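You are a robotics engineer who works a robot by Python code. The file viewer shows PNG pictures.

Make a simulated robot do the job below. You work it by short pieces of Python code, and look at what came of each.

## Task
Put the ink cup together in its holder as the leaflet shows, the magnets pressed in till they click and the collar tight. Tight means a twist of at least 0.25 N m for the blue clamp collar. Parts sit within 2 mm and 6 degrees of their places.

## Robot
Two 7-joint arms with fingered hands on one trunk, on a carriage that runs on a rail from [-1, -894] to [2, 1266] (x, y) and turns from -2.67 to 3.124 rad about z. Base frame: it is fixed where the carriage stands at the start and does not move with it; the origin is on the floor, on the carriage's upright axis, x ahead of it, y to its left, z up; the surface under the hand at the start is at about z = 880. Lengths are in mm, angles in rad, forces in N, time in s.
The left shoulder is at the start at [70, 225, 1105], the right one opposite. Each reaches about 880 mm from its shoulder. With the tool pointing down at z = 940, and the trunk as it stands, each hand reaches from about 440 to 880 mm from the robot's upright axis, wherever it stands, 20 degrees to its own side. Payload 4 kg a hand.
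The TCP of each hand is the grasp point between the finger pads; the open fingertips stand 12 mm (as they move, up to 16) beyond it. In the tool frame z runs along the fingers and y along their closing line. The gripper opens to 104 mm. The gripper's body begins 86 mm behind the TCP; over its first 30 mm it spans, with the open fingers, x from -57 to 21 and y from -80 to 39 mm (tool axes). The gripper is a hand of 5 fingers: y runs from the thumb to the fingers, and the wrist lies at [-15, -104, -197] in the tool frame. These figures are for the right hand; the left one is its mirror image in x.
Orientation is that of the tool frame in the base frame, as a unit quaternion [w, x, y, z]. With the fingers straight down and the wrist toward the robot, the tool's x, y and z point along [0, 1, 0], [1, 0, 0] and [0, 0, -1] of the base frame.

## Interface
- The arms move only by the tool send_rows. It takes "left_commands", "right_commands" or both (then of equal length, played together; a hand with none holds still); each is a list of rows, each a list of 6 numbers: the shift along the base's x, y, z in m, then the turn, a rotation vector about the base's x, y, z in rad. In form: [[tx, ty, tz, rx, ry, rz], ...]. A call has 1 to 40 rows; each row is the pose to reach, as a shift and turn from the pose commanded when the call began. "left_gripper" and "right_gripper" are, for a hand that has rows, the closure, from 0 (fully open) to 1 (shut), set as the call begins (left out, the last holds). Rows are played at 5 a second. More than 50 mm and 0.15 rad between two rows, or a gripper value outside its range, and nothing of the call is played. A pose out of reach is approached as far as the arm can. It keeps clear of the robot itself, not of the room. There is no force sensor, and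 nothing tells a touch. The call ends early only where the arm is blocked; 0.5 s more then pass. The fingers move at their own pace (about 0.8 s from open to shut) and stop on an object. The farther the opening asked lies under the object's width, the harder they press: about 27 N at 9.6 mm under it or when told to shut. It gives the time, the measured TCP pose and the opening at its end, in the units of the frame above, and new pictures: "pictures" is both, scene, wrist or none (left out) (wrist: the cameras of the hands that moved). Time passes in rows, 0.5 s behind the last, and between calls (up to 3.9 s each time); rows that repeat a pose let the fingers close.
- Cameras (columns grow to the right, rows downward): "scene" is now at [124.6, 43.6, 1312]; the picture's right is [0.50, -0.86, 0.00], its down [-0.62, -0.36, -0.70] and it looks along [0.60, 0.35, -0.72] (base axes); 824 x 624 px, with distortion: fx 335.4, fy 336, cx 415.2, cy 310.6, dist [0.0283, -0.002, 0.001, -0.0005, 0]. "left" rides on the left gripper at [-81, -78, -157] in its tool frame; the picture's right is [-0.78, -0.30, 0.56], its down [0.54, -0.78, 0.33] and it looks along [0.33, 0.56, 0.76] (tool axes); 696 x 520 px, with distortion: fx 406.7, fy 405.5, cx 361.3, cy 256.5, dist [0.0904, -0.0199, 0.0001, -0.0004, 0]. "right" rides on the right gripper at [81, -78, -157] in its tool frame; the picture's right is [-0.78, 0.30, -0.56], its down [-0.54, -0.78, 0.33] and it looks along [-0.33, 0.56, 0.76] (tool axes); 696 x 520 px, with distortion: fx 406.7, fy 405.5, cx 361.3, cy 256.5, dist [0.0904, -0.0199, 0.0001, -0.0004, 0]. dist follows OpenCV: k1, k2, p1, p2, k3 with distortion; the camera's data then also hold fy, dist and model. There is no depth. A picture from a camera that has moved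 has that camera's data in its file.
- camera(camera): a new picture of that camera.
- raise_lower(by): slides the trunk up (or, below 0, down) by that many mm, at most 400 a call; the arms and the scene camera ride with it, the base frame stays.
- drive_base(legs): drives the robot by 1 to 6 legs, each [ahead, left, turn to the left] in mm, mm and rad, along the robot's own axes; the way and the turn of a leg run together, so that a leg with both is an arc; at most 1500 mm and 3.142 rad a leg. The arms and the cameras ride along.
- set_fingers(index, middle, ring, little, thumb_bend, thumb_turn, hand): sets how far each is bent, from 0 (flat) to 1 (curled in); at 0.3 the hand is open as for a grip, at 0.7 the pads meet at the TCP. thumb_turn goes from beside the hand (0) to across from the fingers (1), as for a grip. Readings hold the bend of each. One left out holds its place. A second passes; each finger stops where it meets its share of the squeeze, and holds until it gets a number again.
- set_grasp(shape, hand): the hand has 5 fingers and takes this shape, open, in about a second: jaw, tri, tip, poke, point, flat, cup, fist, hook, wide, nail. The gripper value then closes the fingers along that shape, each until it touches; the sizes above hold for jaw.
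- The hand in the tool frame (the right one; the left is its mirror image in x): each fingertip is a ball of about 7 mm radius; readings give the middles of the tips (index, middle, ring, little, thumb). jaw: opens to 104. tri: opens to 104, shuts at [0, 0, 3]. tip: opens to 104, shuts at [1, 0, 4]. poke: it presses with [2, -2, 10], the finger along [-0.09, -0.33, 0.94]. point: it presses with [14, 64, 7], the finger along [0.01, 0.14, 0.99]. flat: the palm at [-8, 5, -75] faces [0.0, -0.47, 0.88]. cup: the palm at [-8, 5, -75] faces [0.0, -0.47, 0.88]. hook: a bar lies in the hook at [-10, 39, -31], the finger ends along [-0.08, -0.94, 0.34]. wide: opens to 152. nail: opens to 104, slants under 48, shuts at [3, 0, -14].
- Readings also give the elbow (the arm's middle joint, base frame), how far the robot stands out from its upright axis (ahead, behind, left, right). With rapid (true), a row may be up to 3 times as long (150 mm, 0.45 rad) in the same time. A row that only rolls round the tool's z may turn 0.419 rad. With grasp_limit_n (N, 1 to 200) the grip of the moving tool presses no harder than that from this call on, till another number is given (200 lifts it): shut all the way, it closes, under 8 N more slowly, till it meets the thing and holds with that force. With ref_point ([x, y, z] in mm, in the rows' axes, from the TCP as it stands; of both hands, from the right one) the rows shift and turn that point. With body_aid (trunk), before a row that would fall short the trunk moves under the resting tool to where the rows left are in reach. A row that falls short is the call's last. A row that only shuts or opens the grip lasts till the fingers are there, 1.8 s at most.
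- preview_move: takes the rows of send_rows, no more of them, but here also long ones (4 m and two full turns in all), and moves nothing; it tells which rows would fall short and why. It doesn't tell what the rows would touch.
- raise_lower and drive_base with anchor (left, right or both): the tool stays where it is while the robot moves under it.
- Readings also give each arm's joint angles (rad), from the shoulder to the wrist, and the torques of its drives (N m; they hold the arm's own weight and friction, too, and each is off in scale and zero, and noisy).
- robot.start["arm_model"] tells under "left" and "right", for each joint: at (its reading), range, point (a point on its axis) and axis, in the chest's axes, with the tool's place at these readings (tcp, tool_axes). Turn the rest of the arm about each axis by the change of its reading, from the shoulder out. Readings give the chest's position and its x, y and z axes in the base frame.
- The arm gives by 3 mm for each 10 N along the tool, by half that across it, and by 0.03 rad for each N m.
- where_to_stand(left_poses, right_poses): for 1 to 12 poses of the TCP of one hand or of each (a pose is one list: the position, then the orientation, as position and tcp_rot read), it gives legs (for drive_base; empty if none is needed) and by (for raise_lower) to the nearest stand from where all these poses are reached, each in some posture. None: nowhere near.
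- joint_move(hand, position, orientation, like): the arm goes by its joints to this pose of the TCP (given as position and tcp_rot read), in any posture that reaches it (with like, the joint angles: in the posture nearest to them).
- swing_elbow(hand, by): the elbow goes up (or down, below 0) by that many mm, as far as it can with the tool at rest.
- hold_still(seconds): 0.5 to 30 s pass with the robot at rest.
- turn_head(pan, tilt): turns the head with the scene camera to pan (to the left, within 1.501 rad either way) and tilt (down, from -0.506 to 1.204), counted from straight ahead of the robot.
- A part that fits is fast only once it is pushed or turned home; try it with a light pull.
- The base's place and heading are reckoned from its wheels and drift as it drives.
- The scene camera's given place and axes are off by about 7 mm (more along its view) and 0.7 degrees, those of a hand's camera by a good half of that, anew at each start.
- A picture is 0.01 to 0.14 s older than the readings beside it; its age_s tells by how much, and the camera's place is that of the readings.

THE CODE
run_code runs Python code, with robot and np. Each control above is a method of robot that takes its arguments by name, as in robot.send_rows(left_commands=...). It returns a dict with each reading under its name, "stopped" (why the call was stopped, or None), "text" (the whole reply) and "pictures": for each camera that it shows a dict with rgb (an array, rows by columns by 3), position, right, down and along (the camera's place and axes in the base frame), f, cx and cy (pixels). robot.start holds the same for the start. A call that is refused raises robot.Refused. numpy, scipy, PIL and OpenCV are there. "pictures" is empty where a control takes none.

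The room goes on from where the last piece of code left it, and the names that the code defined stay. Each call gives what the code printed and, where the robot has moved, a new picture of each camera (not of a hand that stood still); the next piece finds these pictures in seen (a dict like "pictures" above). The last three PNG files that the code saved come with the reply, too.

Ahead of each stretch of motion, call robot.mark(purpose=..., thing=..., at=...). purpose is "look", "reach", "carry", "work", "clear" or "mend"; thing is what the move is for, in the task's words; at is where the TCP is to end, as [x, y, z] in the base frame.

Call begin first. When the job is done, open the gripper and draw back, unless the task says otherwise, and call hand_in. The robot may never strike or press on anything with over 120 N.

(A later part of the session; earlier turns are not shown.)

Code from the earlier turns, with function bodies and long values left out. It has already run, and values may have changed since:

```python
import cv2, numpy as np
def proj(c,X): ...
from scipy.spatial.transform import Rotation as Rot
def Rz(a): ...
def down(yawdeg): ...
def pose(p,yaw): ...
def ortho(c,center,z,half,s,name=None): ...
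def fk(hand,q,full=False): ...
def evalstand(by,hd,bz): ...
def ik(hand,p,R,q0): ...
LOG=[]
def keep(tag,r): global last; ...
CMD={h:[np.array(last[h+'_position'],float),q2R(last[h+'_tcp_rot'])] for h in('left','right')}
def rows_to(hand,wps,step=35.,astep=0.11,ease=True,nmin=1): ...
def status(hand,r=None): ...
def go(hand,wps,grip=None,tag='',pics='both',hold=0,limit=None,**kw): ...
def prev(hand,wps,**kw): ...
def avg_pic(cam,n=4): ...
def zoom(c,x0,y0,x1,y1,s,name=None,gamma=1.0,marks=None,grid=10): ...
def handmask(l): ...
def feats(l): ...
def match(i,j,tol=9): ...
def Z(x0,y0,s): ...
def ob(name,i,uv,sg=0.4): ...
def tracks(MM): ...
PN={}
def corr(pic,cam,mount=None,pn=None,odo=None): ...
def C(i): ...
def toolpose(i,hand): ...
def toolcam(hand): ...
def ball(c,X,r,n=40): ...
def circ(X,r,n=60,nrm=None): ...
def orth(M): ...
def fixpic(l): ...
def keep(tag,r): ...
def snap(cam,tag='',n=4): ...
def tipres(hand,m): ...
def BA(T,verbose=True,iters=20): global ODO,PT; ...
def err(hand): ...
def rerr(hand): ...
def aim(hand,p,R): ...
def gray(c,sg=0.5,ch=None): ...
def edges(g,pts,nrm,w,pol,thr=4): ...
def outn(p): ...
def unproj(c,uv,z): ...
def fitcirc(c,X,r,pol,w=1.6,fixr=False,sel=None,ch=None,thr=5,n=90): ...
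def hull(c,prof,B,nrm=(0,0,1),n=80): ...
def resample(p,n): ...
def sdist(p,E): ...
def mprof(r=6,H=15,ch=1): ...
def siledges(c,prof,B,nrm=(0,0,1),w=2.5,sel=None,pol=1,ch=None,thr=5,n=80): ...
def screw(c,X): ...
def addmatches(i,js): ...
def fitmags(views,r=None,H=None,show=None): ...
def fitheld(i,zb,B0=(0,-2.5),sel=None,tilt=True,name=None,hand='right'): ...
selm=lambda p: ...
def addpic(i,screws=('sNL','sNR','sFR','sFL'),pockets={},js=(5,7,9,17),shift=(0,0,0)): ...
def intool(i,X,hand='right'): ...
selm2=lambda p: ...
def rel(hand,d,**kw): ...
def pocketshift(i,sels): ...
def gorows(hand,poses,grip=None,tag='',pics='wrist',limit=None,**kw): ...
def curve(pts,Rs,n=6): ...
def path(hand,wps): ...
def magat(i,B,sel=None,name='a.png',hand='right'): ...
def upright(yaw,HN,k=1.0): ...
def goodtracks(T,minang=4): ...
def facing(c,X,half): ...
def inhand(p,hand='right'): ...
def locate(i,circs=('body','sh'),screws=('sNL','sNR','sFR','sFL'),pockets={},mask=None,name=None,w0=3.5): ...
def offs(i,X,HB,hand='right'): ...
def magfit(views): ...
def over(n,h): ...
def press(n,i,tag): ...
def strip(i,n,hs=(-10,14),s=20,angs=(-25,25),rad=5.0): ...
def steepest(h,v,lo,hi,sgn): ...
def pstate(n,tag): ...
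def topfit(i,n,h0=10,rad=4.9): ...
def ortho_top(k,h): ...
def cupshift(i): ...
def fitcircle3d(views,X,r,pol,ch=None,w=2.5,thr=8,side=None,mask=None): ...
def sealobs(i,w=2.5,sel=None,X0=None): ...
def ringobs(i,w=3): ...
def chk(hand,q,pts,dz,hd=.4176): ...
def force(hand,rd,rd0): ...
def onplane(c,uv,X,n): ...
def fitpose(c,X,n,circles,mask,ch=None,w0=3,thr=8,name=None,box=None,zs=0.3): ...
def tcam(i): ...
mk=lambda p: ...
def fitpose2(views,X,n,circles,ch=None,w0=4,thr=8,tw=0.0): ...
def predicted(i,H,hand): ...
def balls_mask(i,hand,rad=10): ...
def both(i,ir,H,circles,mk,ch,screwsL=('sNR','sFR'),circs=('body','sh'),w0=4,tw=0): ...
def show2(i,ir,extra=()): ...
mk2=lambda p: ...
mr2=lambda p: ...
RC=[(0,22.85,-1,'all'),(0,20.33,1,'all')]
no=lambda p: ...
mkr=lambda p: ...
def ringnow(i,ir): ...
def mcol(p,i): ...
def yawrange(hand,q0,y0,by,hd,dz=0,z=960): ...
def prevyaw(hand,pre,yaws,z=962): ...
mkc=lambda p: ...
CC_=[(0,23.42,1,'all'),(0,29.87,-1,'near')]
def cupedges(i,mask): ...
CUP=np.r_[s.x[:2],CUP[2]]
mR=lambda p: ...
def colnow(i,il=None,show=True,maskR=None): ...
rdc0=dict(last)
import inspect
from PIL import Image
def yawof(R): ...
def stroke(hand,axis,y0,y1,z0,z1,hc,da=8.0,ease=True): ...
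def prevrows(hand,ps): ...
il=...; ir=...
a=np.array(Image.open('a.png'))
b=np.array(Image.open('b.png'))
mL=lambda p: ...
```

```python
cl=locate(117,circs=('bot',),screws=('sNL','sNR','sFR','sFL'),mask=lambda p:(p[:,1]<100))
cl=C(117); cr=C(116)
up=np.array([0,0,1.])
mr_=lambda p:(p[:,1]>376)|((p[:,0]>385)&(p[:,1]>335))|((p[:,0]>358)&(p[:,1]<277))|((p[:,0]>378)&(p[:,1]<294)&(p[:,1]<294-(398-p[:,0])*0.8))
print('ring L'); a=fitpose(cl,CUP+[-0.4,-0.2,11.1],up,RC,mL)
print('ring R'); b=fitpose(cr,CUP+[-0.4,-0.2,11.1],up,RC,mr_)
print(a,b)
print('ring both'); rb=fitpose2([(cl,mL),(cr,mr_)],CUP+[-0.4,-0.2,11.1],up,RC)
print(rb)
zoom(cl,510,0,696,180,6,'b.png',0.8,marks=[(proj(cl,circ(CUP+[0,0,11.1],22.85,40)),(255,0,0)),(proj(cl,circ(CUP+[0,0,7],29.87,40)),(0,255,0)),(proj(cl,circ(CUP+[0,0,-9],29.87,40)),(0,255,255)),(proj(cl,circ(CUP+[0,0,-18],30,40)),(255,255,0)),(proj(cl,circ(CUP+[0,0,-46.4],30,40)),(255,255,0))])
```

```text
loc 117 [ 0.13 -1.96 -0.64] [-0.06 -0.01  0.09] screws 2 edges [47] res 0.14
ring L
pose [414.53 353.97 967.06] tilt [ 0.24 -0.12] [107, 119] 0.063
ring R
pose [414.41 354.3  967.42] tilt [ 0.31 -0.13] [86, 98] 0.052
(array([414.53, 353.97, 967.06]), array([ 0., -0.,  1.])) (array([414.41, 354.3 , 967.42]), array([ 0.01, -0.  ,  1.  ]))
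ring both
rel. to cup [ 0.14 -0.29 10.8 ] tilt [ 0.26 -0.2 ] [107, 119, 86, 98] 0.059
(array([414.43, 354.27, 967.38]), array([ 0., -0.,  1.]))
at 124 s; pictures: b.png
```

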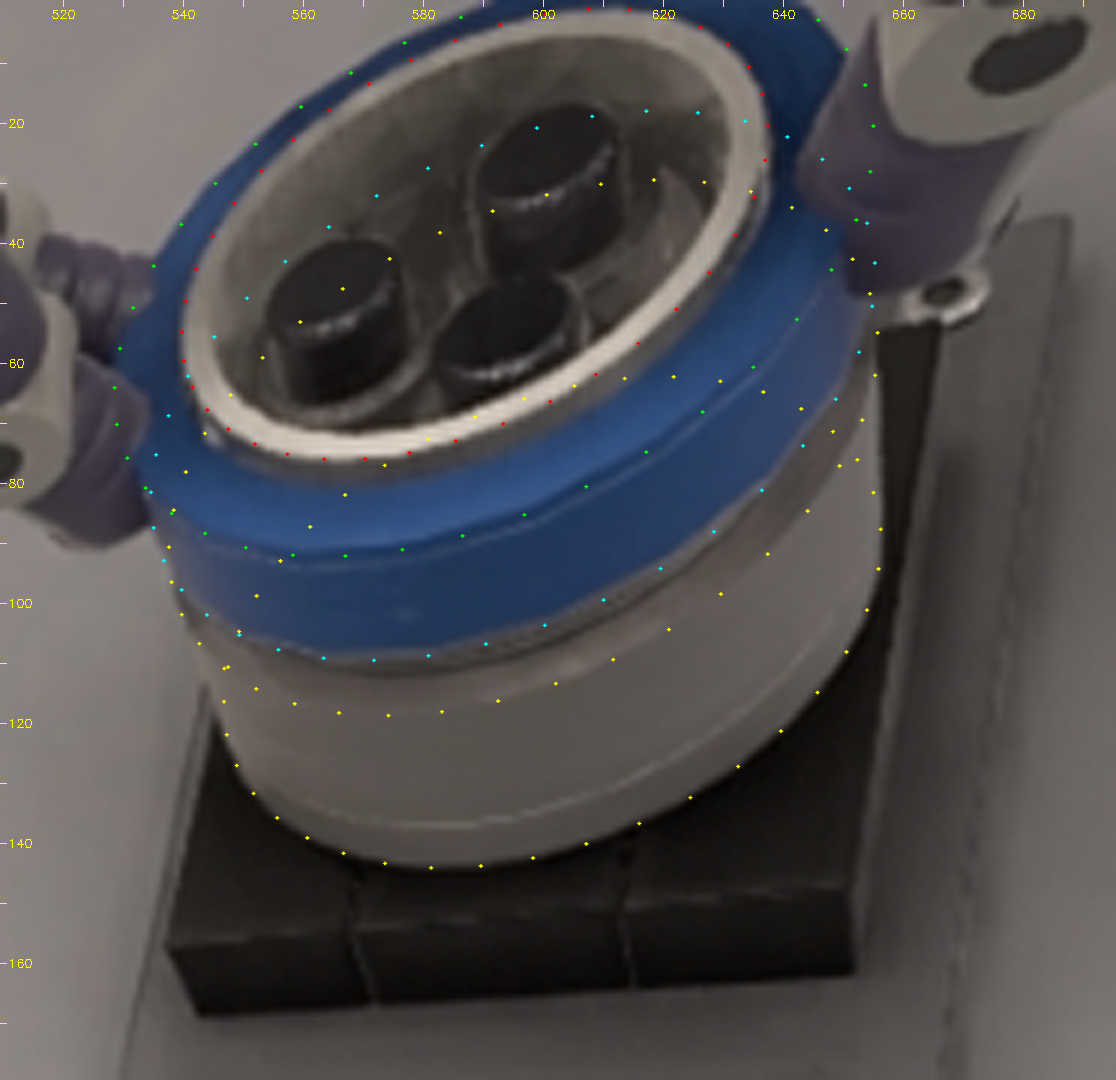

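```python
print(type(LOG[100]), LOG[100].keys() if isinstance(LOG[100],dict) else len(LOG[100]))
for i in range(78,len(LOG)):
    L=LOG[i]
    rd=L.get('rd',L.get('r',L))
    try:
        print(i,L.get('tag'),L.get('cam'),rd.get('clock'),rd.get('right_gripper_width'),rd.get('right_position'),[rd['right_fingertips'][k] for k in (0,1,4)],rd.get('left_gripper_width'))
    except Exception as e: print(i,e); break
```

```text
<class 'dict'> dict_keys(['tag', 'cam', 'pic', 'rd', 'tool', 'fixed'])
78 t1 left 84.7 69.3 [430.3, 191.5, 1004.6] [[-0.6, 42.6, 4.2], [-8.9, -4.7, -47.0], [-0.6, -43.8, 2.9]] 43.5
79 t1 right 84.7 69.3 [430.3, 191.5, 1004.6] [[-0.6, 42.6, 4.2], [-8.9, -4.7, -47.0], [-0.6, -43.8, 2.9]] 43.5
80 t2 left 85.9 69.3 [429.9, 191.2, 1004.9] [[-0.6, 42.6, 4.2], [-8.9, -4.7, -47.0], [-0.6, -43.8, 2.9]] 43.5
81 t2 right 85.9 69.3 [429.9, 191.2, 1004.9] [[-0.6, 42.6, 4.2], [-8.9, -4.7, -47.0], [-0.6, -43.8, 2.9]] 43.5
82 t3 left 86.9 69.3 [430.1, 191.2, 1004.8] [[-0.6, 42.6, 4.2], [-8.9, -4.7, -47.0], [-0.6, -43.8, 2.9]] 43.5
83 t3 right 86.9 69.3 [430.1, 191.2, 1004.8] [[-0.6, 42.6, 4.2], [-8.9, -4.7, -47.0], [-0.6, -43.8, 2.9]] 43.5
84 t4 right 87.6 69.3 [429.9, 191.2, 1004.9] [[-0.6, 42.6, 4.2], [-8.9, -4.7, -47.0], [-0.6, -43.8, 2.9]] 43.5
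85 t5 left 89.7 69.3 [430.0, 191.2, 1004.8] [[-0.6, 42.6, 4.2], [-8.9, -4.7, -47.0], [-0.6, -43.8, 2.9]] 49.6
86 t5 right 89.7 69.3 [430.0, 191.2, 1004.8] [[-0.6, 42.6, 4.2], [-8.9, -4.7, -47.0], [-0.6, -43.8, 2.9]] 49.6
87 u1 left 93.3 69.3 [430.0, 191.2, 1004.9] [[-0.6, 42.6, 4.2], [-8.9, -4.7, -47.0], [-0.6, -43.8, 2.9]] 64.1
88 u2 left 94.3 69.3 [430.1, 191.3, 1004.8] [[-0.6, 42.6, 4.2], [-8.9, -4.7, -47.0], [-0.6, -43.8, 2.9]] 64.4
89 u3 left 96.0 69.3 [430.0, 191.2, 1004.8] [[-0.6, 42.6, 4.2], [-8.9, -4.7, -47.0], [-0.6, -43.8, 2.9]] 39.9
90 u4 left 97.3 69.3 [430.0, 191.1, 1004.9] [[-0.6, 42.6, 4.2], [-8.9, -4.7, -47.0], [-0.6, -43.8, 2.9]] 37.7
91 v1 left 99.5 69.3 [430.3, 191.3, 1004.7] [[-0.6, 42.6, 4.2], [-8.9, -4.7, -47.0], [-0.6, -43.8, 2.9]] 37.7
92 v1 right 99.5 69.3 [430.3, 191.3, 1004.7] [[-0.6, 42.6, 4.2], [-8.9, -4.7, -47.0], [-0.6, -43.8, 2.9]] 37.7
93 v2 left 100.6 69.3 [430.1, 191.3, 1004.8] [[-0.6, 42.6, 4.2], [-8.9, -4.7, -47.0], [-0.6, -43.8, 2.9]] 37.7
94 v2 right 100.6 69.3 [430.1, 191.3, 1004.8] [[-0.6, 42.6, 4.2], [-8.9, -4.7, -47.0], [-0.6, -43.8, 2.9]] 37.7
95 v3 left 101.8 69.3 [429.6, 191.0, 1005.1] [[-0.6, 42.6, 4.2], [-8.9, -4.7, -47.0], [-0.6, -43.8, 2.9]] 38.3
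96 v3 right 101.8 69.3 [429.6, 191.0, 1005.1] [[-0.6, 42.6, 4.2], [-8.9, -4.7, -47.0], [-0.6, -43.8, 2.9]] 38.3
97 v4 left 102.9 69.3 [429.9, 191.1, 1005.0] [[-0.6, 42.6, 4.2], [-8.9, -4.7, -47.0], [-0.6, -43.8, 2.9]] 38.2
98 v4 right 102.9 69.3 [429.9, 191.1, 1005.0] [[-0.6, 42.6, 4.2], [-8.9, -4.7, -47.0], [-0.6, -43.8, 2.9]] 38.2
99 v7 left 108.4 69.3 [430.0, 191.4, 1004.8] [[-0.6, 42.6, 4.2], [-8.9, -4.7, -47.0], [-0.6, -43.8, 2.9]] 62.3
100 v7 right 108.4 69.3 [430.0, 191.4, 1004.8] [[-0.6, 42.6, 4.2], [-8.9, -4.7, -47.0], [-0.6, -43.8, 2.9]] 62.3
101 col scene 108.4 69.3 [430.0, 191.4, 1004.8] [[-0.6, 42.6, 4.2], [-8.9, -4.7, -47.0], [-0.6, -43.8, 2.9]] 62.3
102 k1 right 111.3 77.7 [469.3, 45.5, 916.0] [[8.2, 46.8, 3.9], [-9.2, 45.9, 4.1], [-0.4, -47.0, 3.0]] 62.3
103 k2 right 112.4 77.7 [468.5, 51.9, 894.0] [[8.2, 46.8, 3.9], [-9.2, 45.9, 4.1], [-0.4, -47.0, 3.0]] 62.3
104 k3 right 114.3 51.5 [468.4, 51.8, 894.2] [[9.0, 32.6, 4.3], [-9.4, 33.3, 3.5], [-0.2, -33.7, 2.9]] 62.3
105 k4 right 116.5 51.1 [443.8, 191.2, 999.8] [[9.0, 32.6, 4.3], [-9.4, 33.3, 3.5], [-0.2, -33.7, 2.9]] 62.3
106 m1 right 118.9 51.1 [413.7, 352.5, 987.2] [[9.0, 32.6, 4.3], [-9.4, 33.3, 3.5], [-0.2, -33.7, 2.9]] 62.3
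107 m1 left 118.9 51.1 [413.7, 352.5, 987.2] [[9.0, 32.6, 4.3], [-9.4, 33.3, 3.5], [-0.2, -33.7, 2.9]] 62.3
108 m2 right 120.0 51.1 [414.3, 354.3, 971.1] [[9.0, 32.6, 4.3], [-9.4, 33.3, 3.5], [-0.2, -33.7, 2.9]] 62.3
109 m2 left 120.0 51.1 [414.3, 354.3, 971.1] [[9.0, 32.6, 4.3], [-9.4, 33.3, 3.5], [-0.2, -33.7, 2.9]] 62.3
110 m3 right 121.4 51.1 [413.0, 355.1, 966.9] [[9.0, 32.6, 4.3], [-9.4, 33.3, 3.5], [-0.2, -33.7, 2.9]] 62.3
111 m3 left 121.4 51.1 [413.0, 355.1, 966.9] [[9.0, 32.6, 4.3], [-9.4, 33.3, 3.5], [-0.2, -33.7, 2.9]] 62.3
112 n0 right 121.4 51.1 [413.0, 355.1, 966.9] [[9.0, 32.6, 4.3], [-9.4, 33.3, 3.5], [-0.2, -33.7, 2.9]] 62.3
113 n0l left 121.4 51.1 [413.0, 355.1, 966.9] [[9.0, 32.6, 4.3], [-9.4, 33.3, 3.5], [-0.2, -33.7, 2.9]] 62.3
114 n0s scene 121.4 51.1 [413.0, 355.1, 966.9] [[9.0, 32.6, 4.3], [-9.4, 33.3, 3.5], [-0.2, -33.7, 2.9]] 62.3
115 s1 right 124.2 46.1 [414.7, 355.0, 961.6] [[8.7, 31.6, 3.9], [-8.2, 32.3, 4.0], [0.2, -30.8, 2.7]] 62.3
116 s1r right 124.2 46.1 [414.7, 355.0, 961.6] [[8.7, 31.6, 3.9], [-8.2, 32.3, 4.0], [0.2, -30.8, 2.7]] 62.3
117 s1l left 124.2 46.1 [414.7, 355.0, 961.6] [[8.7, 31.6, 3.9], [-8.2, 32.3, 4.0], [0.2, -30.8, 2.7]] 62.3
at 124 s; pictures: none, as the robot has not moved
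```

```python
from scipy.interpolate import PchipInterpolator as PI
def spline(keys,n):
    # keys: (row, x,y,z,yaw)
    K=np.array(keys,float); f=PI(K[:,0],K[:,1:],axis=0)
    out=[]
    for k in range(1,n+1):
        v=f(min(k,K[-1,0])); out.append((v[:3].copy(),down(v[3])))
    return out
def torows(hand,ps):
    p0,R0_=CMD[hand]
    return [[float(x) for x in np.r_[(p-p0)/1000,Rot.from_matrix(R@R0_.T).as_rotvec()]] for p,R in ps]
def chk(ps,hand):
    P=[CMD[hand]]+ps
    d=[np.linalg.norm(P[i+1][0]-P[i][0]) for i in range(len(ps))]
    a=[np.linalg.norm(Rot.from_matrix(P[i+1][1]@P[i][1].T).as_rotvec()) for i in range(len(ps))]
    return max(d),max(a)
pr=CMD['right'][0]; yr=yawof(CMD['right'][1]); pl=CMD['left'][0]; yl=yawof(CMD['left'][1])
print(pr,yr,pl,yl)
AXL=np.array([414.4,354.4])
N=24
psR=spline([(0,*pr,yr),(2,*pr,yr),(4,pr[0],pr[1],984,yr+3),(6,pr[0]+2,pr[1]-18,1010,yr+13),(10,432,210,1020,42),(14,440,125,1015,60),(N,440,125,1015,60)],N)
psL=spline([(0,*pl,yl),(1,pl[0],pl[1],1020,yl+4),(7,466,520,1020,yl+52),(14,430,405,1015,yl+106),(18,416,360,1001,yl+134),(20,AXL[0],AXL[1],987,89),(22,AXL[0],AXL[1],970,90),(N,AXL[0],AXL[1],961.5,90)],N)
print(chk(psR,'right'),chk(psL,'left'))
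r=robot.preview_move(left_commands=torows('left',psL),right_commands=torows('right',psR)); print(r['text'])
# with the following stroke
ext=[(np.r_[AXL,961.5],down(y)) for y in np.arange(75,-136,-15)]
rl=torows('left',psL+ext); rr=torows('right',psR+[psR[-1]]*len(ext))
print(len(rl)); r=robot.preview_move(left_commands=rl,right_commands=rr); print(r['text'])
```

```text
[414.5  355.75 962.6 ] 2.0 [ 470.  545. 1020.] -49.99999999999999
(np.float64(38.53012944482612), np.float64(0.12637147774432772)) (np.float64(20.84626551803723), np.float64(0.1562826057981222))
every row is in reach
left fingertips at the last pose, as now bent (base frame): [[423.0, 393.0, 958.0], [405.0, 393.0, 958.0], [389.0, 348.0, 1018.0], [378.0, 347.0, 1024.0], [414.0, 316.0, 959.0]]
right fingertips at the last pose, as now bent (base frame): [[447.0, 155.0, 1011.0], [462.0, 147.0, 1011.0], [459.0, 108.0, 1080.0], [467.0, 101.0, 1085.0], [424.0, 97.0, 1012.0]]
39
every row is in reach
left fingertips at the last pose, as now bent (base frame): [[381.0, 334.0, 958.0], [394.0, 322.0, 958.0], [437.0, 342.0, 1018.0], [445.0, 335.0, 1024.0], [442.0, 383.0, 959.0]]
right fingertips at the last pose, as now bent (base frame): [[447.0, 155.0, 1011.0], [462.0, 147.0, 1011.0], [459.0, 108.0, 1080.0], [467.0, 101.0, 1085.0], [424.0, 97.0, 1012.0]]
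at 124 s; pictures: scene
```

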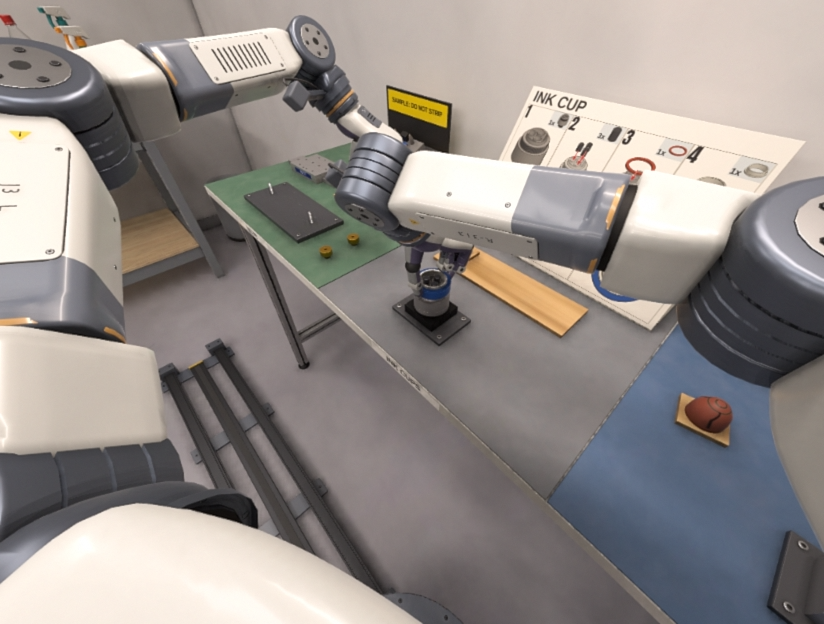

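```python
def camat(hand,p,R):
    if hand=='right': o=np.array([81,-78,-157.]); ax=np.array([[-0.78,0.30,-0.56],[-0.54,-0.78,0.33],[-0.33,0.56,0.76]])
    else: o=np.array([-81,-78,-157.]); ax=np.array([[-0.78,-0.30,0.56],[0.54,-0.78,0.33],[0.33,0.56,0.76]])
    c=dict(C(116)); c['position']=p+R@o; c['right'],c['down'],c['along']=[R@a for a in ax]
    return c
for p,y in [((431,191,1004),60),((440,125,1015),60),((440,125,990),60),((440,125,1015),75),((440,125,1015),45),((440,140,1000),70),((470,130,990),80)]:
    c=camat('right',np.array(p,float),down(y)); print(p,y,proj(c,np.array([CUP+[0,0,10],CUP+[0,0,-50]])).round().tolist(),c['position'].round())
```

```text
(431, 191, 1004) 60 [[270.0, 84.0], [239.0, 137.0]] [ 322.  164. 1161.]
(440, 125, 1015) 60 [[244.0, 9.0], [218.0, 70.0]] [ 331.   98. 1172.]
(440, 125, 990) 60 [[257.0, -23.0], [228.0, 47.0]] [ 331.   98. 1147.]
(440, 125, 1015) 75 [[323.0, 45.0], [290.0, 95.0]] [ 342.   71. 1172.]
(440, 125, 1015) 45 [[144.0, -18.0], [131.0, 56.0]] [ 328.  127. 1172.]
(440, 140, 1000) 70 [[306.0, 31.0], [273.0, 88.0]] [ 337.   94. 1157.]
(470, 130, 990) 80 [[327.0, 11.0], [291.0, 70.0]] [ 377.   67. 1147.]
at 124 s; pictures: none, as the robot has not moved
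```

```python
N=25
psR=spline([(0,*pr,yr),(2,*pr,yr),(4,pr[0],pr[1],984,yr+4),(6,pr[0]+2,pr[1]-18,1008,yr+16),(10,430,215,1018,47),(15,436,130,1012,78),(N,436,130,1012,78)],N)
psL=spline([(0,*pl,yl),(1,pl[0],pl[1],1020,yl+4),(7,466,520,1020,yl+49),(14,432,412,1016,yl+101.5),(19,416,359,1000,yl+134),(21,AXL[0],AXL[1],987,89.3),(23,AXL[0],AXL[1],970,90),(N,AXL[0],AXL[1],961.5,90)],N)
print(chk(psR,'right'),chk(psL,'left'))
ext=[(np.r_[AXL,961.5],down(y)) for y in np.arange(75,-136,-15)]
t=robot.preview_move(left_commands=torows('left',psL+ext),right_commands=torows('right',psR+[psR[-1]]*len(ext)))['text']; print(t[:200])
if 'fall short' not in t and chk(psL,'left')[1]<0.149 and chk(psR,'right')[1]<0.149:
    robot.mark(purpose='reach',thing='blue clamp collar',at=[float(AXL[0]),float(AXL[1]),961.5])
    r=robot.send_rows(left_commands=torows('left',psL),right_commands=torows('right',psR),left_gripper=0.29,right_gripper=0.29,pictures='wrist')
    keep('h1',r); CMD['left']=[psL[-1][0].copy(),psL[-1][1]]; CMD['right']=[psR[-1][0].copy(),psR[-1][1]]
    status('left',r); status('right',r); print(len(LOG), r['left_joint angles'], r['left_joint torques'], r['left_fingertips'])
```

```text
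(np.float64(36.99590229773787), np.float64(0.14354062058372072)) (np.float64(19.47530345315369), np.float64(0.14495273911552006))
every row is in reach
left fingertips at the last pose, as now bent (base frame): [[381.0, 334.0, 958.0], [394.0, 322.0, 958.0], [437.0, 342.0, 1018.0], [445.0, 335.0, 1024.0], [442.0, 383.0, 959.0]]

left t 129.5 pos [413.3 354.8 962. ] err [-1.1  0.4  0.5] roterr(deg) [-0.23  0.11  0.  ] w 73.8 stopped None
right t 129.5 pos [ 436.2  129.9 1012.1] err [ 0.2 -0.1  0.1] roterr(deg) [-0.01 -0.11 -0.06] w 76.6 stopped None
120 [-0.991, 2.56, 1.035, 1.957, 1.566, -1.747, 2.484] [15.24, 0.24, 5.76, -2.53, -0.61, -0.4, 0.07] [[-8.4, 43.4, 4.4], [9.4, 44.2, 3.9], [25.9, -7.1, -56.5], [36.4, -8.1, -63.2], [-0.7, -45.2, 2.9]]
at 130 s; pictures: scene, right, left
```

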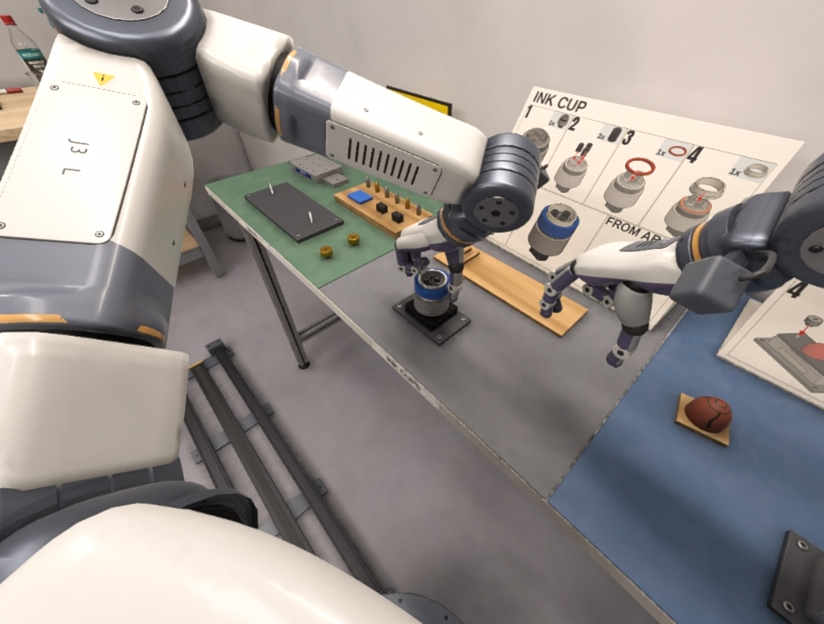

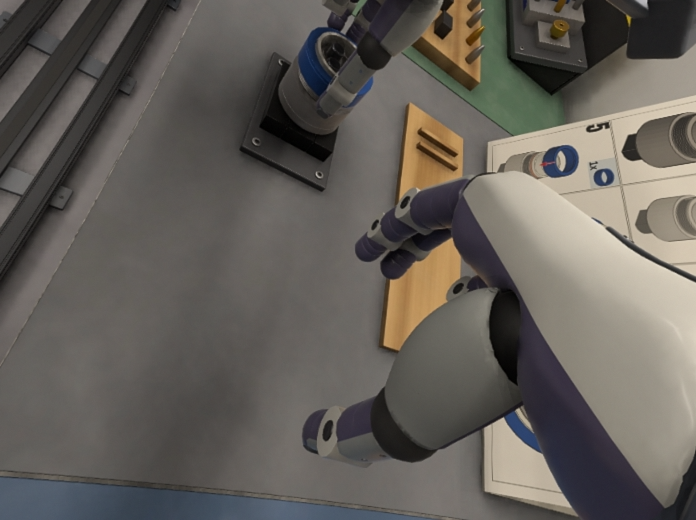

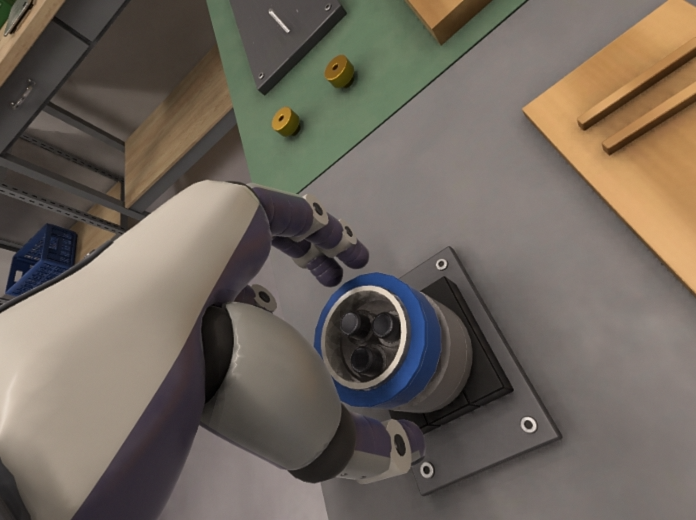

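```python
from scipy.ndimage import map_coordinates, gaussian_filter
from scipy.optimize import least_squares
def blueness(c):
    a=c['rgb'].astype(float); return (a[...,2]-a[...,0])/(a.sum(2)+30)
def edgepts(g,P,Nn,w,pol):
    s=np.linspace(-w,w,int(8*w)+1); out=[];st=[]
    for p,n in zip(P,Nn):
        q=p[None]+s[:,None]*n[None]
        v=map_coordinates(g,[q[:,1],q[:,0]],order=1)
        d=np.gradient(v,s)*pol; k=np.argmax(d)
        lo,hi=max(0,k-6),min(len(s),k+7); ww=np.clip(d[lo:hi]-0.3*d[k],0,None)
        out.append((ww*s[lo:hi]).sum()/max(ww.sum(),1e-9)); st.append(d[k] if 1<k<len(s)-2 else 0)
    return np.array(out),np.array(st)
mLh=lambda p:(p[:,0]<300)|((p[:,0]<345)&(p[:,1]>345+(p[:,0]-316)*1.6))|((p[:,1]>400)&(p[:,0]<428))
def meas(i,h0=-3.7,show=True,mask=mLh,box=(300,250,490,430),name='a.png'):
    c=C(i)
    X,n=fitpose(c,CUP+[0,-0.2,11.0],np.array([0,0,1.]),RC,mask,w0=4)
    g=gaussian_filter(blueness(c),0.5)
    v=np.array([0,0,h0]); cp=c['position']
    def circs(v):
        T=X+np.array([v[0],v[1],0])+n*v[2]; res=[]
        for dz,r,pol,side in [(0,23.42,1,'near'),(0,29.75,-1,'far'),(-16,29.75,-1,'near')]:
            Q=circ(T+n*dz,r,120,n); d=(Q-(T+n*dz))[:,:2]/r; u=(cp-T)[:2]; u/=np.linalg.norm(u)
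            f=d@u; sel=f>0.35 if side=='near' else f<0.1
            P=proj(c,Q); t=np.roll(P,-1,0)-np.roll(P,1,0); Nn=np.c_[t[:,1],-t[:,0]]; Nn/=np.linalg.norm(Nn,axis=1)[:,None]
            Nn*=np.sign(((P-P.mean(0))*Nn).sum(1))[:,None]
            res.append((P,Nn,sel,pol))
        return res
    for it,w in enumerate((4,2.5,2)):
        obs=[]
        for P,Nn,sel,pol in circs(v):
            e,st=edgepts(g,P,Nn,w,pol); ok=sel&(st>0.03)&~mask(P)
            obs.append((P+e[:,None]*Nn,Nn,ok))
        def f(v):
            return np.concatenate([(((P-E)*N0).sum(1))[ok] for (P,_,_,_),(E,N0,ok) in zip(circs(v),obs)]+[v[:2]*0.5])
        s=least_squares(f,v,loss='soft_l1',f_scale=0.3); v=s.x
    print('collar top rel. ring top',v.round(2),[int(o[2].sum()) for o in obs],'res',np.median(abs(s.fun)).round(2),'ring in tool',np.round(intool(i,X,'left'),2))
    if show: zoom(c,*box,6,name,0.7,marks=[(E[ok],(255,255,0)) for E,_,ok in obs])
    return v,X,n
print([(i,LOG[i]['cam']) for i in range(118,len(LOG))])
il=snap('left','h1l'); v,X,n=meas(il)
```

```text
[(118, 'right'), (119, 'left')]
pose [414.85 354.07 967.92] tilt [-0.02  0.01] [104, 120] 0.047
collar top rel. ring top [-0.35  0.56 -4.03] [46, 39, 37] res 0.21 ring in tool [-1.54 -0.74 -5.92]
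at 130 s; pictures: a.png
```

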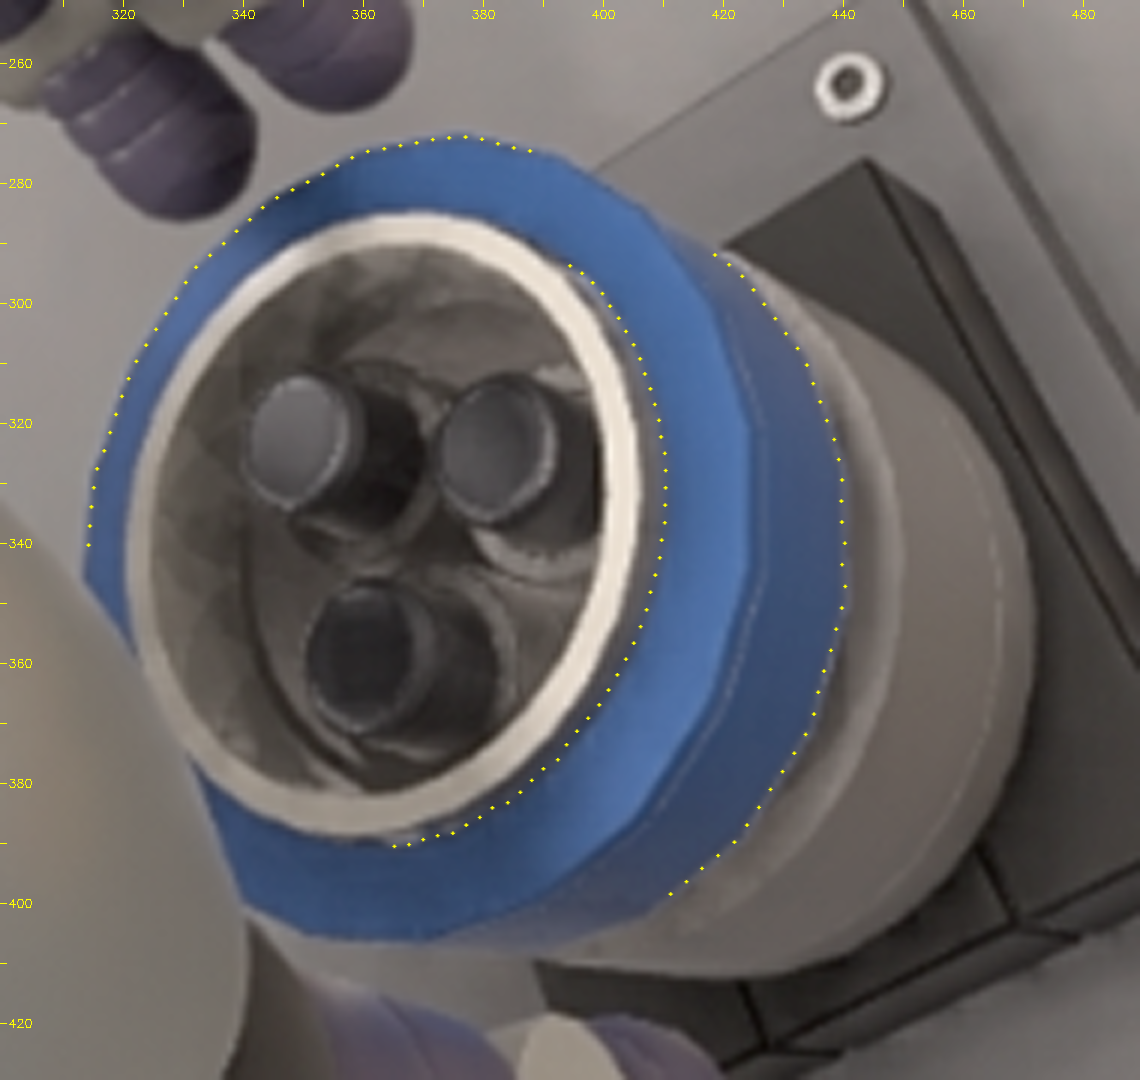

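```python
def rollrows(y0,y1,p,da):
    n=int(np.ceil(abs(y1-y0)/da))+1
    w=np.ones(n); w[0]=w[-1]=0.5; s=np.cumsum(w)/w.sum()
    return [(np.array(p,float),down(y0+(y1-y0)*u)) for u in s]
def torq(r,h='left'): print('torques',r[h+'_joint torques'],'angles',r[h+'_joint angles'],'tips',[r[h+'_fingertips'][k] for k in (0,1,4)])
p=CMD['left'][0].copy(); pz=p+[0.3,0,-2.0]
ps=[(p,down(90)),(pz,down(86))]+rollrows(86,-130,pz,14)
print(len(ps),chk(ps,'left'))
t=prevrows('left',ps); print(t[:120])
if 'fall short' not in t:
    robot.mark(purpose='work',thing='blue clamp collar',at=[float(x) for x in pz])
    gorows('left',ps,grip=1,tag='s2',pics='wrist',limit=8)
    torq(last)
    il=snap('left','s2l'); v,X,n=meas(il,h0=-5)
```

```text
19 (np.float64(2.02237484161567), np.float64(0.23561944901923457))
left hand would fall short: row 16, 17, 18, 19 (row 16: joint 1, 2 at its end (1 is at the shoulder); short by 2.0 mm an
at 130 s; pictures: scene
```

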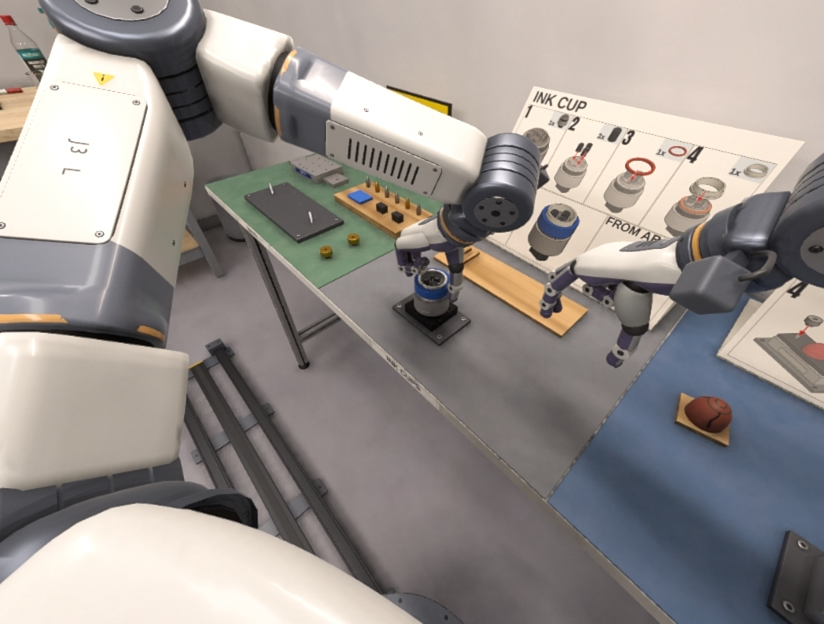

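```python
print(t)
for da in (8,10,12,15,20):
  for y1 in (-130,-110,-90):
    ps=[(p,down(90)),(pz,down(86))]+rollrows(86,y1,pz,da)
    t=prevrows('left',ps); print(da,y1,len(ps),t.split('\n')[0][:140])
print(robot.start['arm_model']['left'])
```

```text
left hand would fall short: row 16, 17, 18, 19 (row 16: joint 1, 2 at its end (1 is at the shoulder); short by 2.0 mm and 2.705 rad; another posture of the arm reaches the last pose; with body_aid the robot looks for a place from which the rows are in reach)
left fingertips at the last pose, as now bent (base frame): [[379.0, 327.0, 956.0], [393.0, 315.0, 956.0], [438.0, 344.0, 1016.0], [447.0, 338.0, 1022.0], [443.0, 389.0, 957.0]]
8 -130 30 left hand would fall short: row 25, 26, 27, 28, 29, 30 (row 25: joint 1, 2 at its end (1 is at the shoulder); short by 2.0 mm and 2.758 rad;
8 -110 28 left hand would fall short: row 25, 26, 27, 28 (row 25: joint 1, 2 at its end (1 is at the shoulder); short by 2.0 mm and 2.81 rad; another 
8 -90 25 every row is in reach
10 -130 25 left hand would fall short: row 21, 22, 23, 24, 25 (row 21: joint 1, 2 at its end (1 is at the shoulder); short by 1.0 mm and 2.74 rad; anot
10 -110 23 left hand would fall short: row 21, 22, 23 (row 21: joint 1, 2 at its end (1 is at the shoulder); short by 2.0 mm and 2.74 rad; another post
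10 -90 21 every row is in reach
12 -130 21 left hand would fall short: row 18, 19, 20, 21 (row 18: joint 1, 2 at its end (1 is at the shoulder); short by 1.0 mm and 2.653 rad; another
12 -110 20 left hand would fall short: row 18, 19, 20 (row 18: joint 1, 2 at its end (1 is at the shoulder); short by 2.0 mm and 2.775 rad; another pos
12 -90 18 every row is in reach
15 -130 18 left hand would fall short: row 15, 16, 17, 18 (row 15: joint 1, 2 at its end (1 is at the shoulder); short by 2.0 mm and 2.758 rad; another
15 -110 17 left hand would fall short: row 16, 17 (row 16: joint 1, 2 at its end (1 is at the shoulder); short by 2.0 mm and 2.601 rad; another posture
15 -90 15 every row is in reach
20 -130 14 left hand would fall short: row 12, 13, 14 (row 12: joint 1, 2 at its end (1 is at the shoulder); short by 2.0 mm and 2.635 rad; another pos
20 -110 13 left hand would fall short: row 12, 13 (row 12: joint 1, 2 at its end (1 is at the shoulder); short by 1.0 mm and 2.67 rad; another posture 
20 -90 12 every row is in reach
{'at': [0.28135, 1.75249, 0.31748, 1.88024, 1.7174, -1.46992, 0.36268], 'range': [[-1.15192, 2.96706], [-0.40143, 2.56563], [-2.56563, 2.56563], [0.03491, 2.51327], [-2.86234, 2.86234], [-2.00713, 2.00713], [-3.00197, 3.00197]], 'point': [[70.0, 155.0, 0.0], [70.0, 225.0, 0.0], [64.9, 325.3, 17.7], [69.5, 558.3, 70.2], [155.8, 540.5, 126.0], [330.6, 463.6, 230.3], [363.7, 463.6, 186.4]], 'axis': [[0.0, -1.0, 0.0], [0.9607, 0.0, 0.2777], [0.0502, -0.9835, -0.1736], [0.5594, 0.1716, -0.8109], [-0.8033, 0.3533, -0.4794], [-0.2837, -0.9348, -0.2135], [-0.6018, 0.0003, 0.7986]], 'slides': [False, False, False, False, False, False, False], 'tcp': [435.0, 448.6, 33.1], 'tool_axes': [[0.0004, 1.0, 0.0], [1.0, -0.0004, 0.0], [0.0, 0.0, -1.0]]}
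at 130 s; pictures: scene
```

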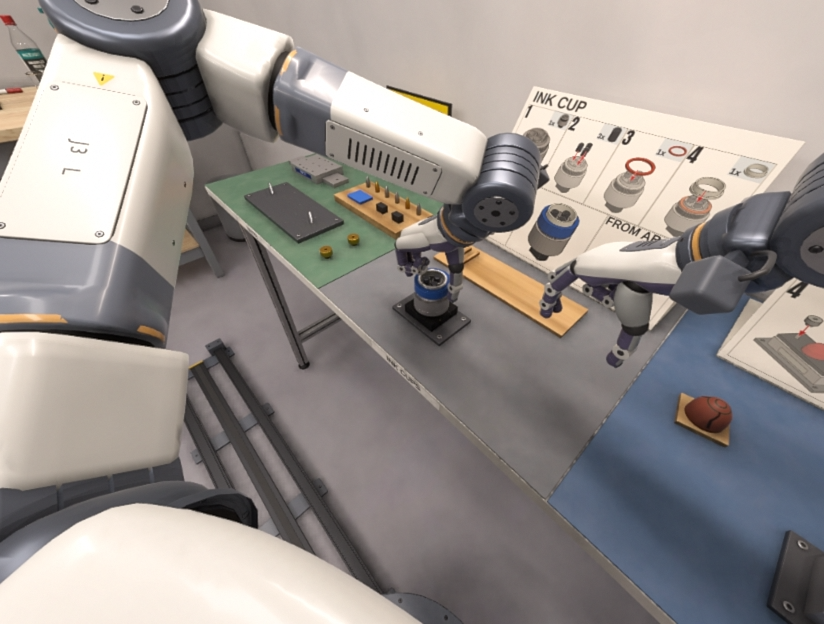

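```python
YAW={'left':90.0}
def yrows(ks):
    p0=CMD['left'][0]
    return [[float(x) for x in np.r_[(np.array(p)-p0)/1000,0,0,np.radians(y-YAW['left'])]] for p,y in ks]
def roll(y0,y1,p,da):
    n=int(np.ceil(abs(y1-y0)/da))+1
    w=np.ones(n); w[0]=w[-1]=0.5; s=np.cumsum(w)/w.sum()
    return [(np.array(p,float),y0+(y1-y0)*u) for u in s]
def ysend(ks,grip=None,limit=None,tag='',pics='wrist'):
    rows=yrows(ks)
    t=robot.preview_move(left_commands=rows)['text']
    if 'fall short' in t: print(t); return None
    kw={}
    if grip is not None: kw['left_gripper']=grip
    if limit is not None: kw['grasp_limit_n']=limit
    r=robot.send_rows(left_commands=rows,pictures=pics,**kw); keep(tag,r)
    CMD['left']=[np.array(ks[-1][0],float),down(ks[-1][1])]; YAW['left']=ks[-1][1]
    status('left',r); torq(r)
    if 'short' in r['text']: print(r['text'][:400])
    return r
ks=[(p,90),(pz,86)]+roll(86,-130,pz,14)
robot.mark(purpose='work',thing='blue clamp collar',at=[float(x) for x in pz])
r=ysend(ks,grip=1,limit=8,tag='s2')
if r: il=snap('left','s2l'); v,X,n=meas(il,h0=-5)
```

```text
left t 134.3 pos [415.  353.8 959.9] err [ 0.3 -0.6  0.4] roterr(deg) [-0.28  0.23  0.23] w 52.0 stopped None
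torques [17.12, 0.51, 6.22, -2.01, 0.48, -0.59, 0.14] angles [-1.171, 2.45, 1.077, 1.403, 2.515, -1.662, -1.981] tips [[-8.8, 33.0, 3.9], [9.0, 33.7, 3.7], [-0.1, -34.8, 2.9]]
pose [414.73 355.44 967.5 ] tilt [-0.84  0.08] [99, 107] 0.046
collar top rel. ring top [ 0.1  -0.12 -4.45] [46, 38, 36] res 0.28 ring in tool [-1.24 -1.05 -7.61]
at 134 s; pictures: scene, left, a.png
```

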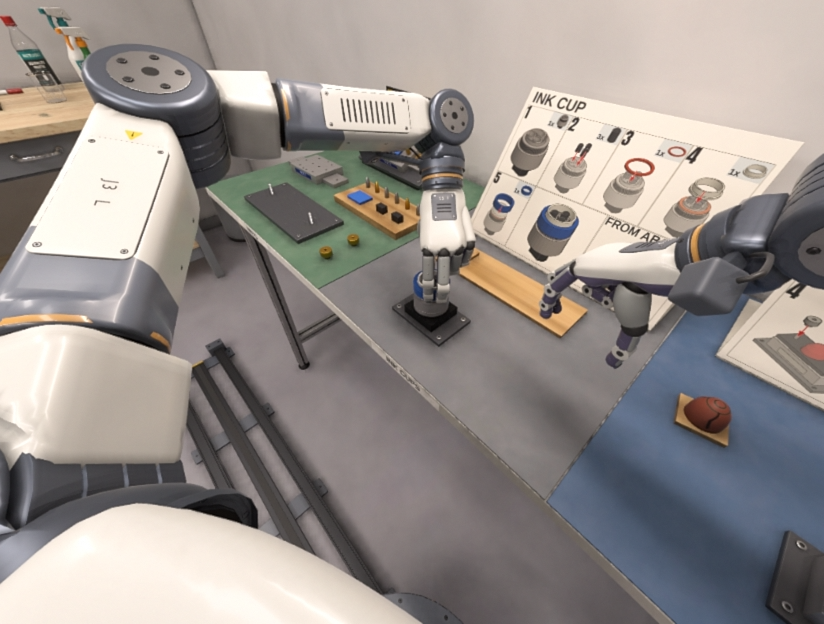

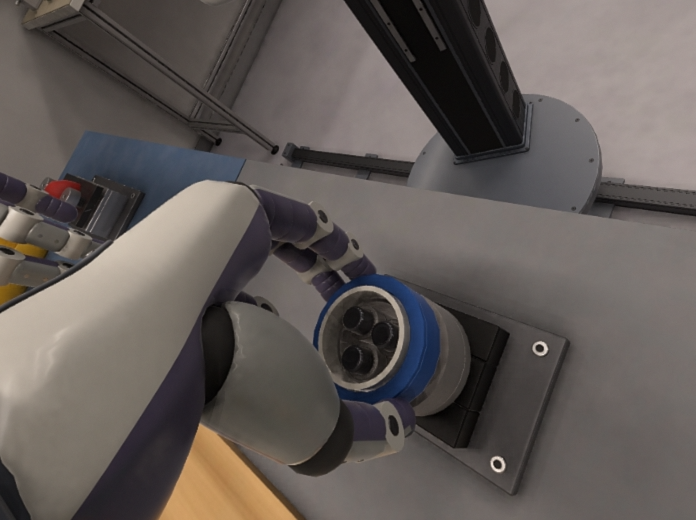

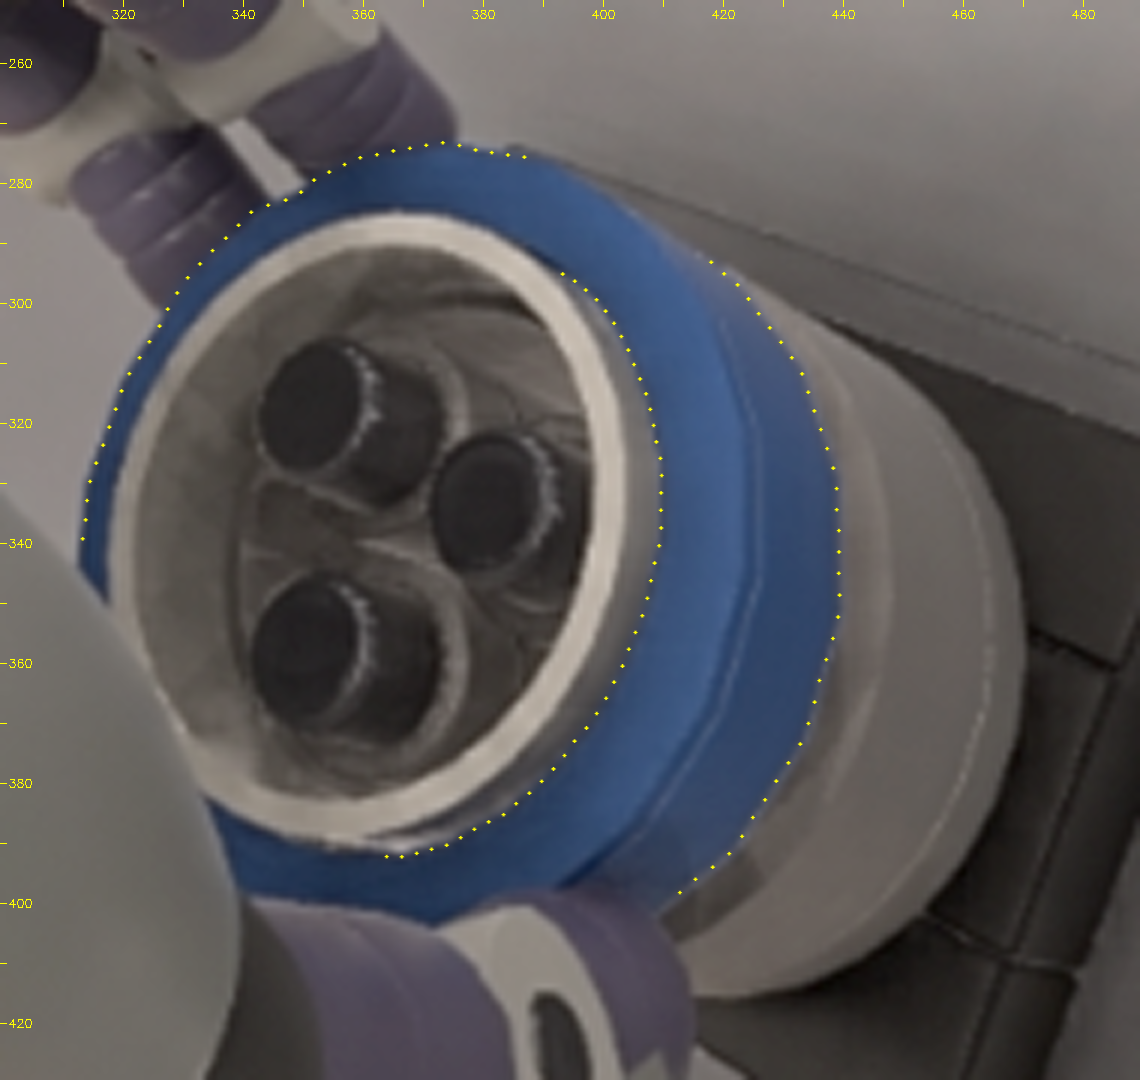

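```python
ir=snap('right','s2r')
zoom(C(118),265,10,395,150,7,'a.png',0.7); zoom(C(ir),265,10,395,150,7,'b.png',0.7)
a=np.array(Image.open('a.png')); b=np.array(Image.open('b.png'))
Image.fromarray(np.hstack([a,b])).save('a.png')
import os; os.remove('b.png')
print(ir)
```

```text
123
at 134 s; pictures: a.png
```

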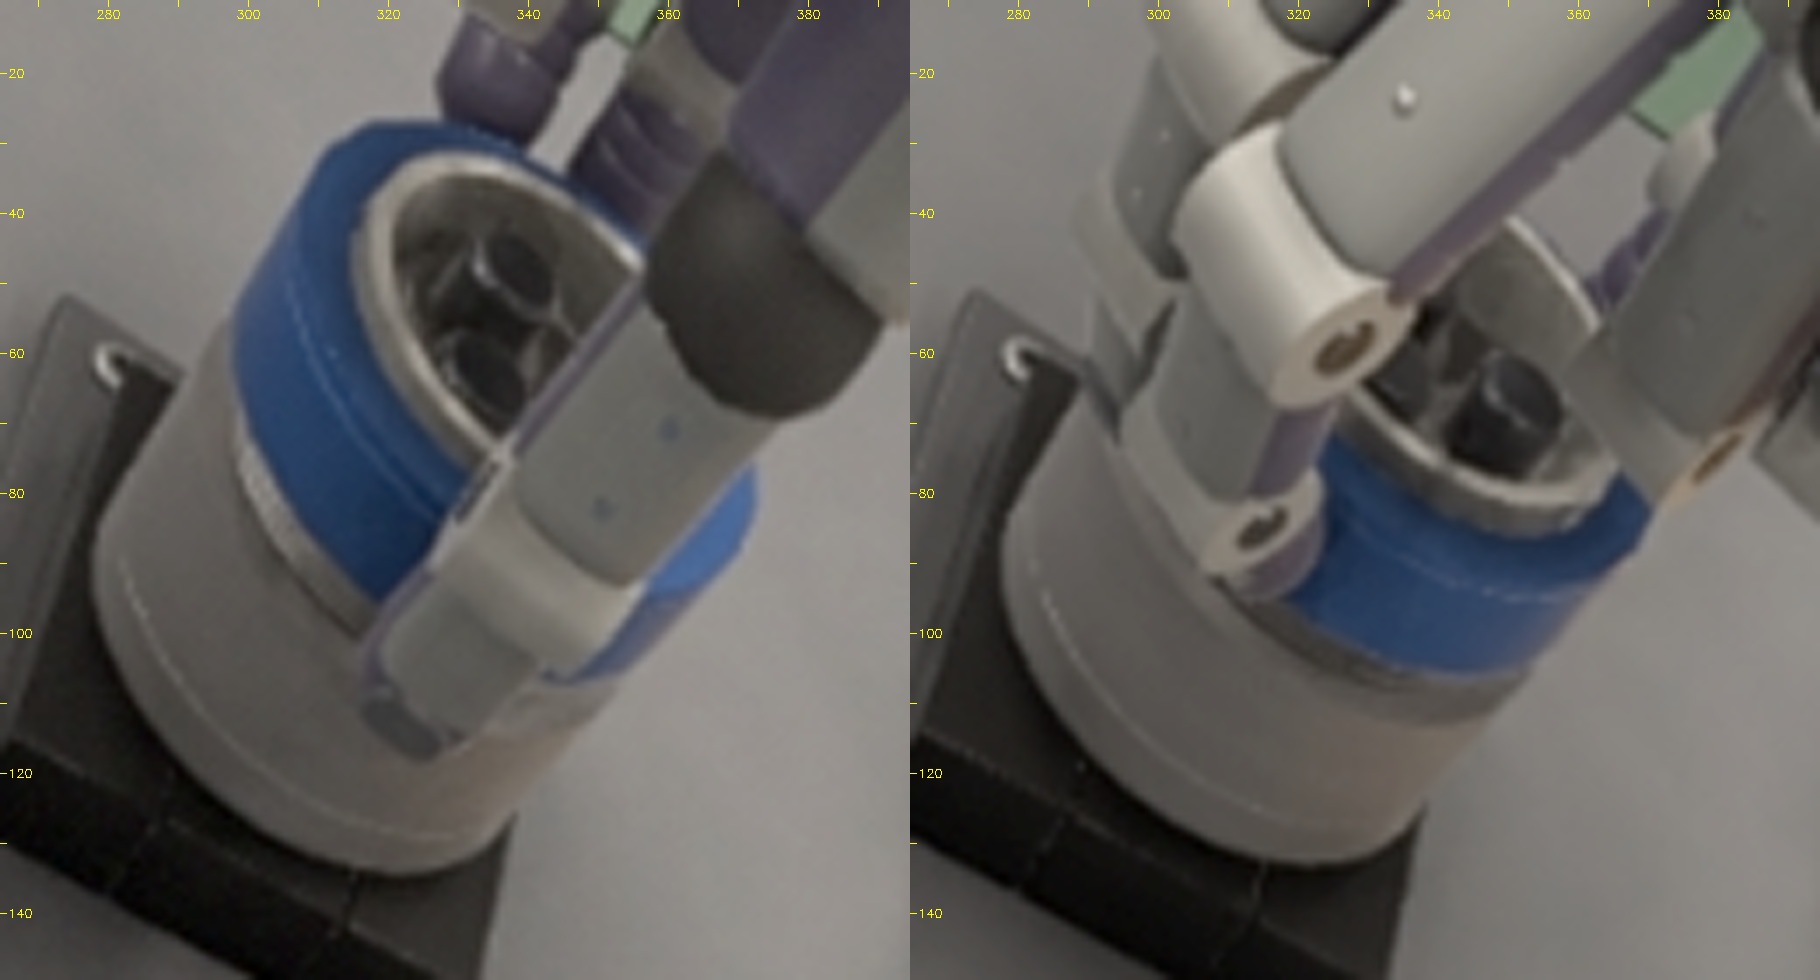

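```python
p=CMD['left'][0].copy()
ks=[(p,-130)]+roll(-130,90,p,19)
robot.mark(purpose='reach',thing='blue clamp collar',at=[float(x) for x in p])
r=ysend(ks,grip=0.29,tag='b2')
if r:
    il=snap('left','b2l'); v,X,n=meas(il,h0=-5)
    ir=snap('right','b2r'); print(il,ir)
    zoom(C(118),265,10,395,150,7,'c.png',0.7); zoom(C(ir),265,10,395,150,7,'b.png',0.7)
    a=np.array(Image.open('c.png')); b=np.array(Image.open('b.png'))
    Image.fromarray(np.hstack([a,b])).save('b.png'); os.remove('c.png')
```

```text
left t 138.8 pos [413.1 354.7 960.5] err [-1.6  0.3  1. ] roterr(deg) [-0.11  0.11  0.  ] w 77.0 stopped None
torques [15.17, 0.21, 5.8, -2.56, -0.56, -0.38, 0.08] angles [-1.004, 2.559, 1.04, 1.958, 1.555, -1.749, 2.492] tips [[-9.2, 43.7, 5.0], [7.8, 43.9, 4.1], [0.3, -45.3, 2.8]]
pose [414.87 354.4  968.63] tilt [0.11 0.04] [100, 113] 0.047
collar top rel. ring top [-0.3   0.53 -4.92] [46, 39, 38] res 0.21 ring in tool [-1.76 -0.32 -8.13]
125 126
at 139 s; pictures: scene, left, a.png, b.png
```

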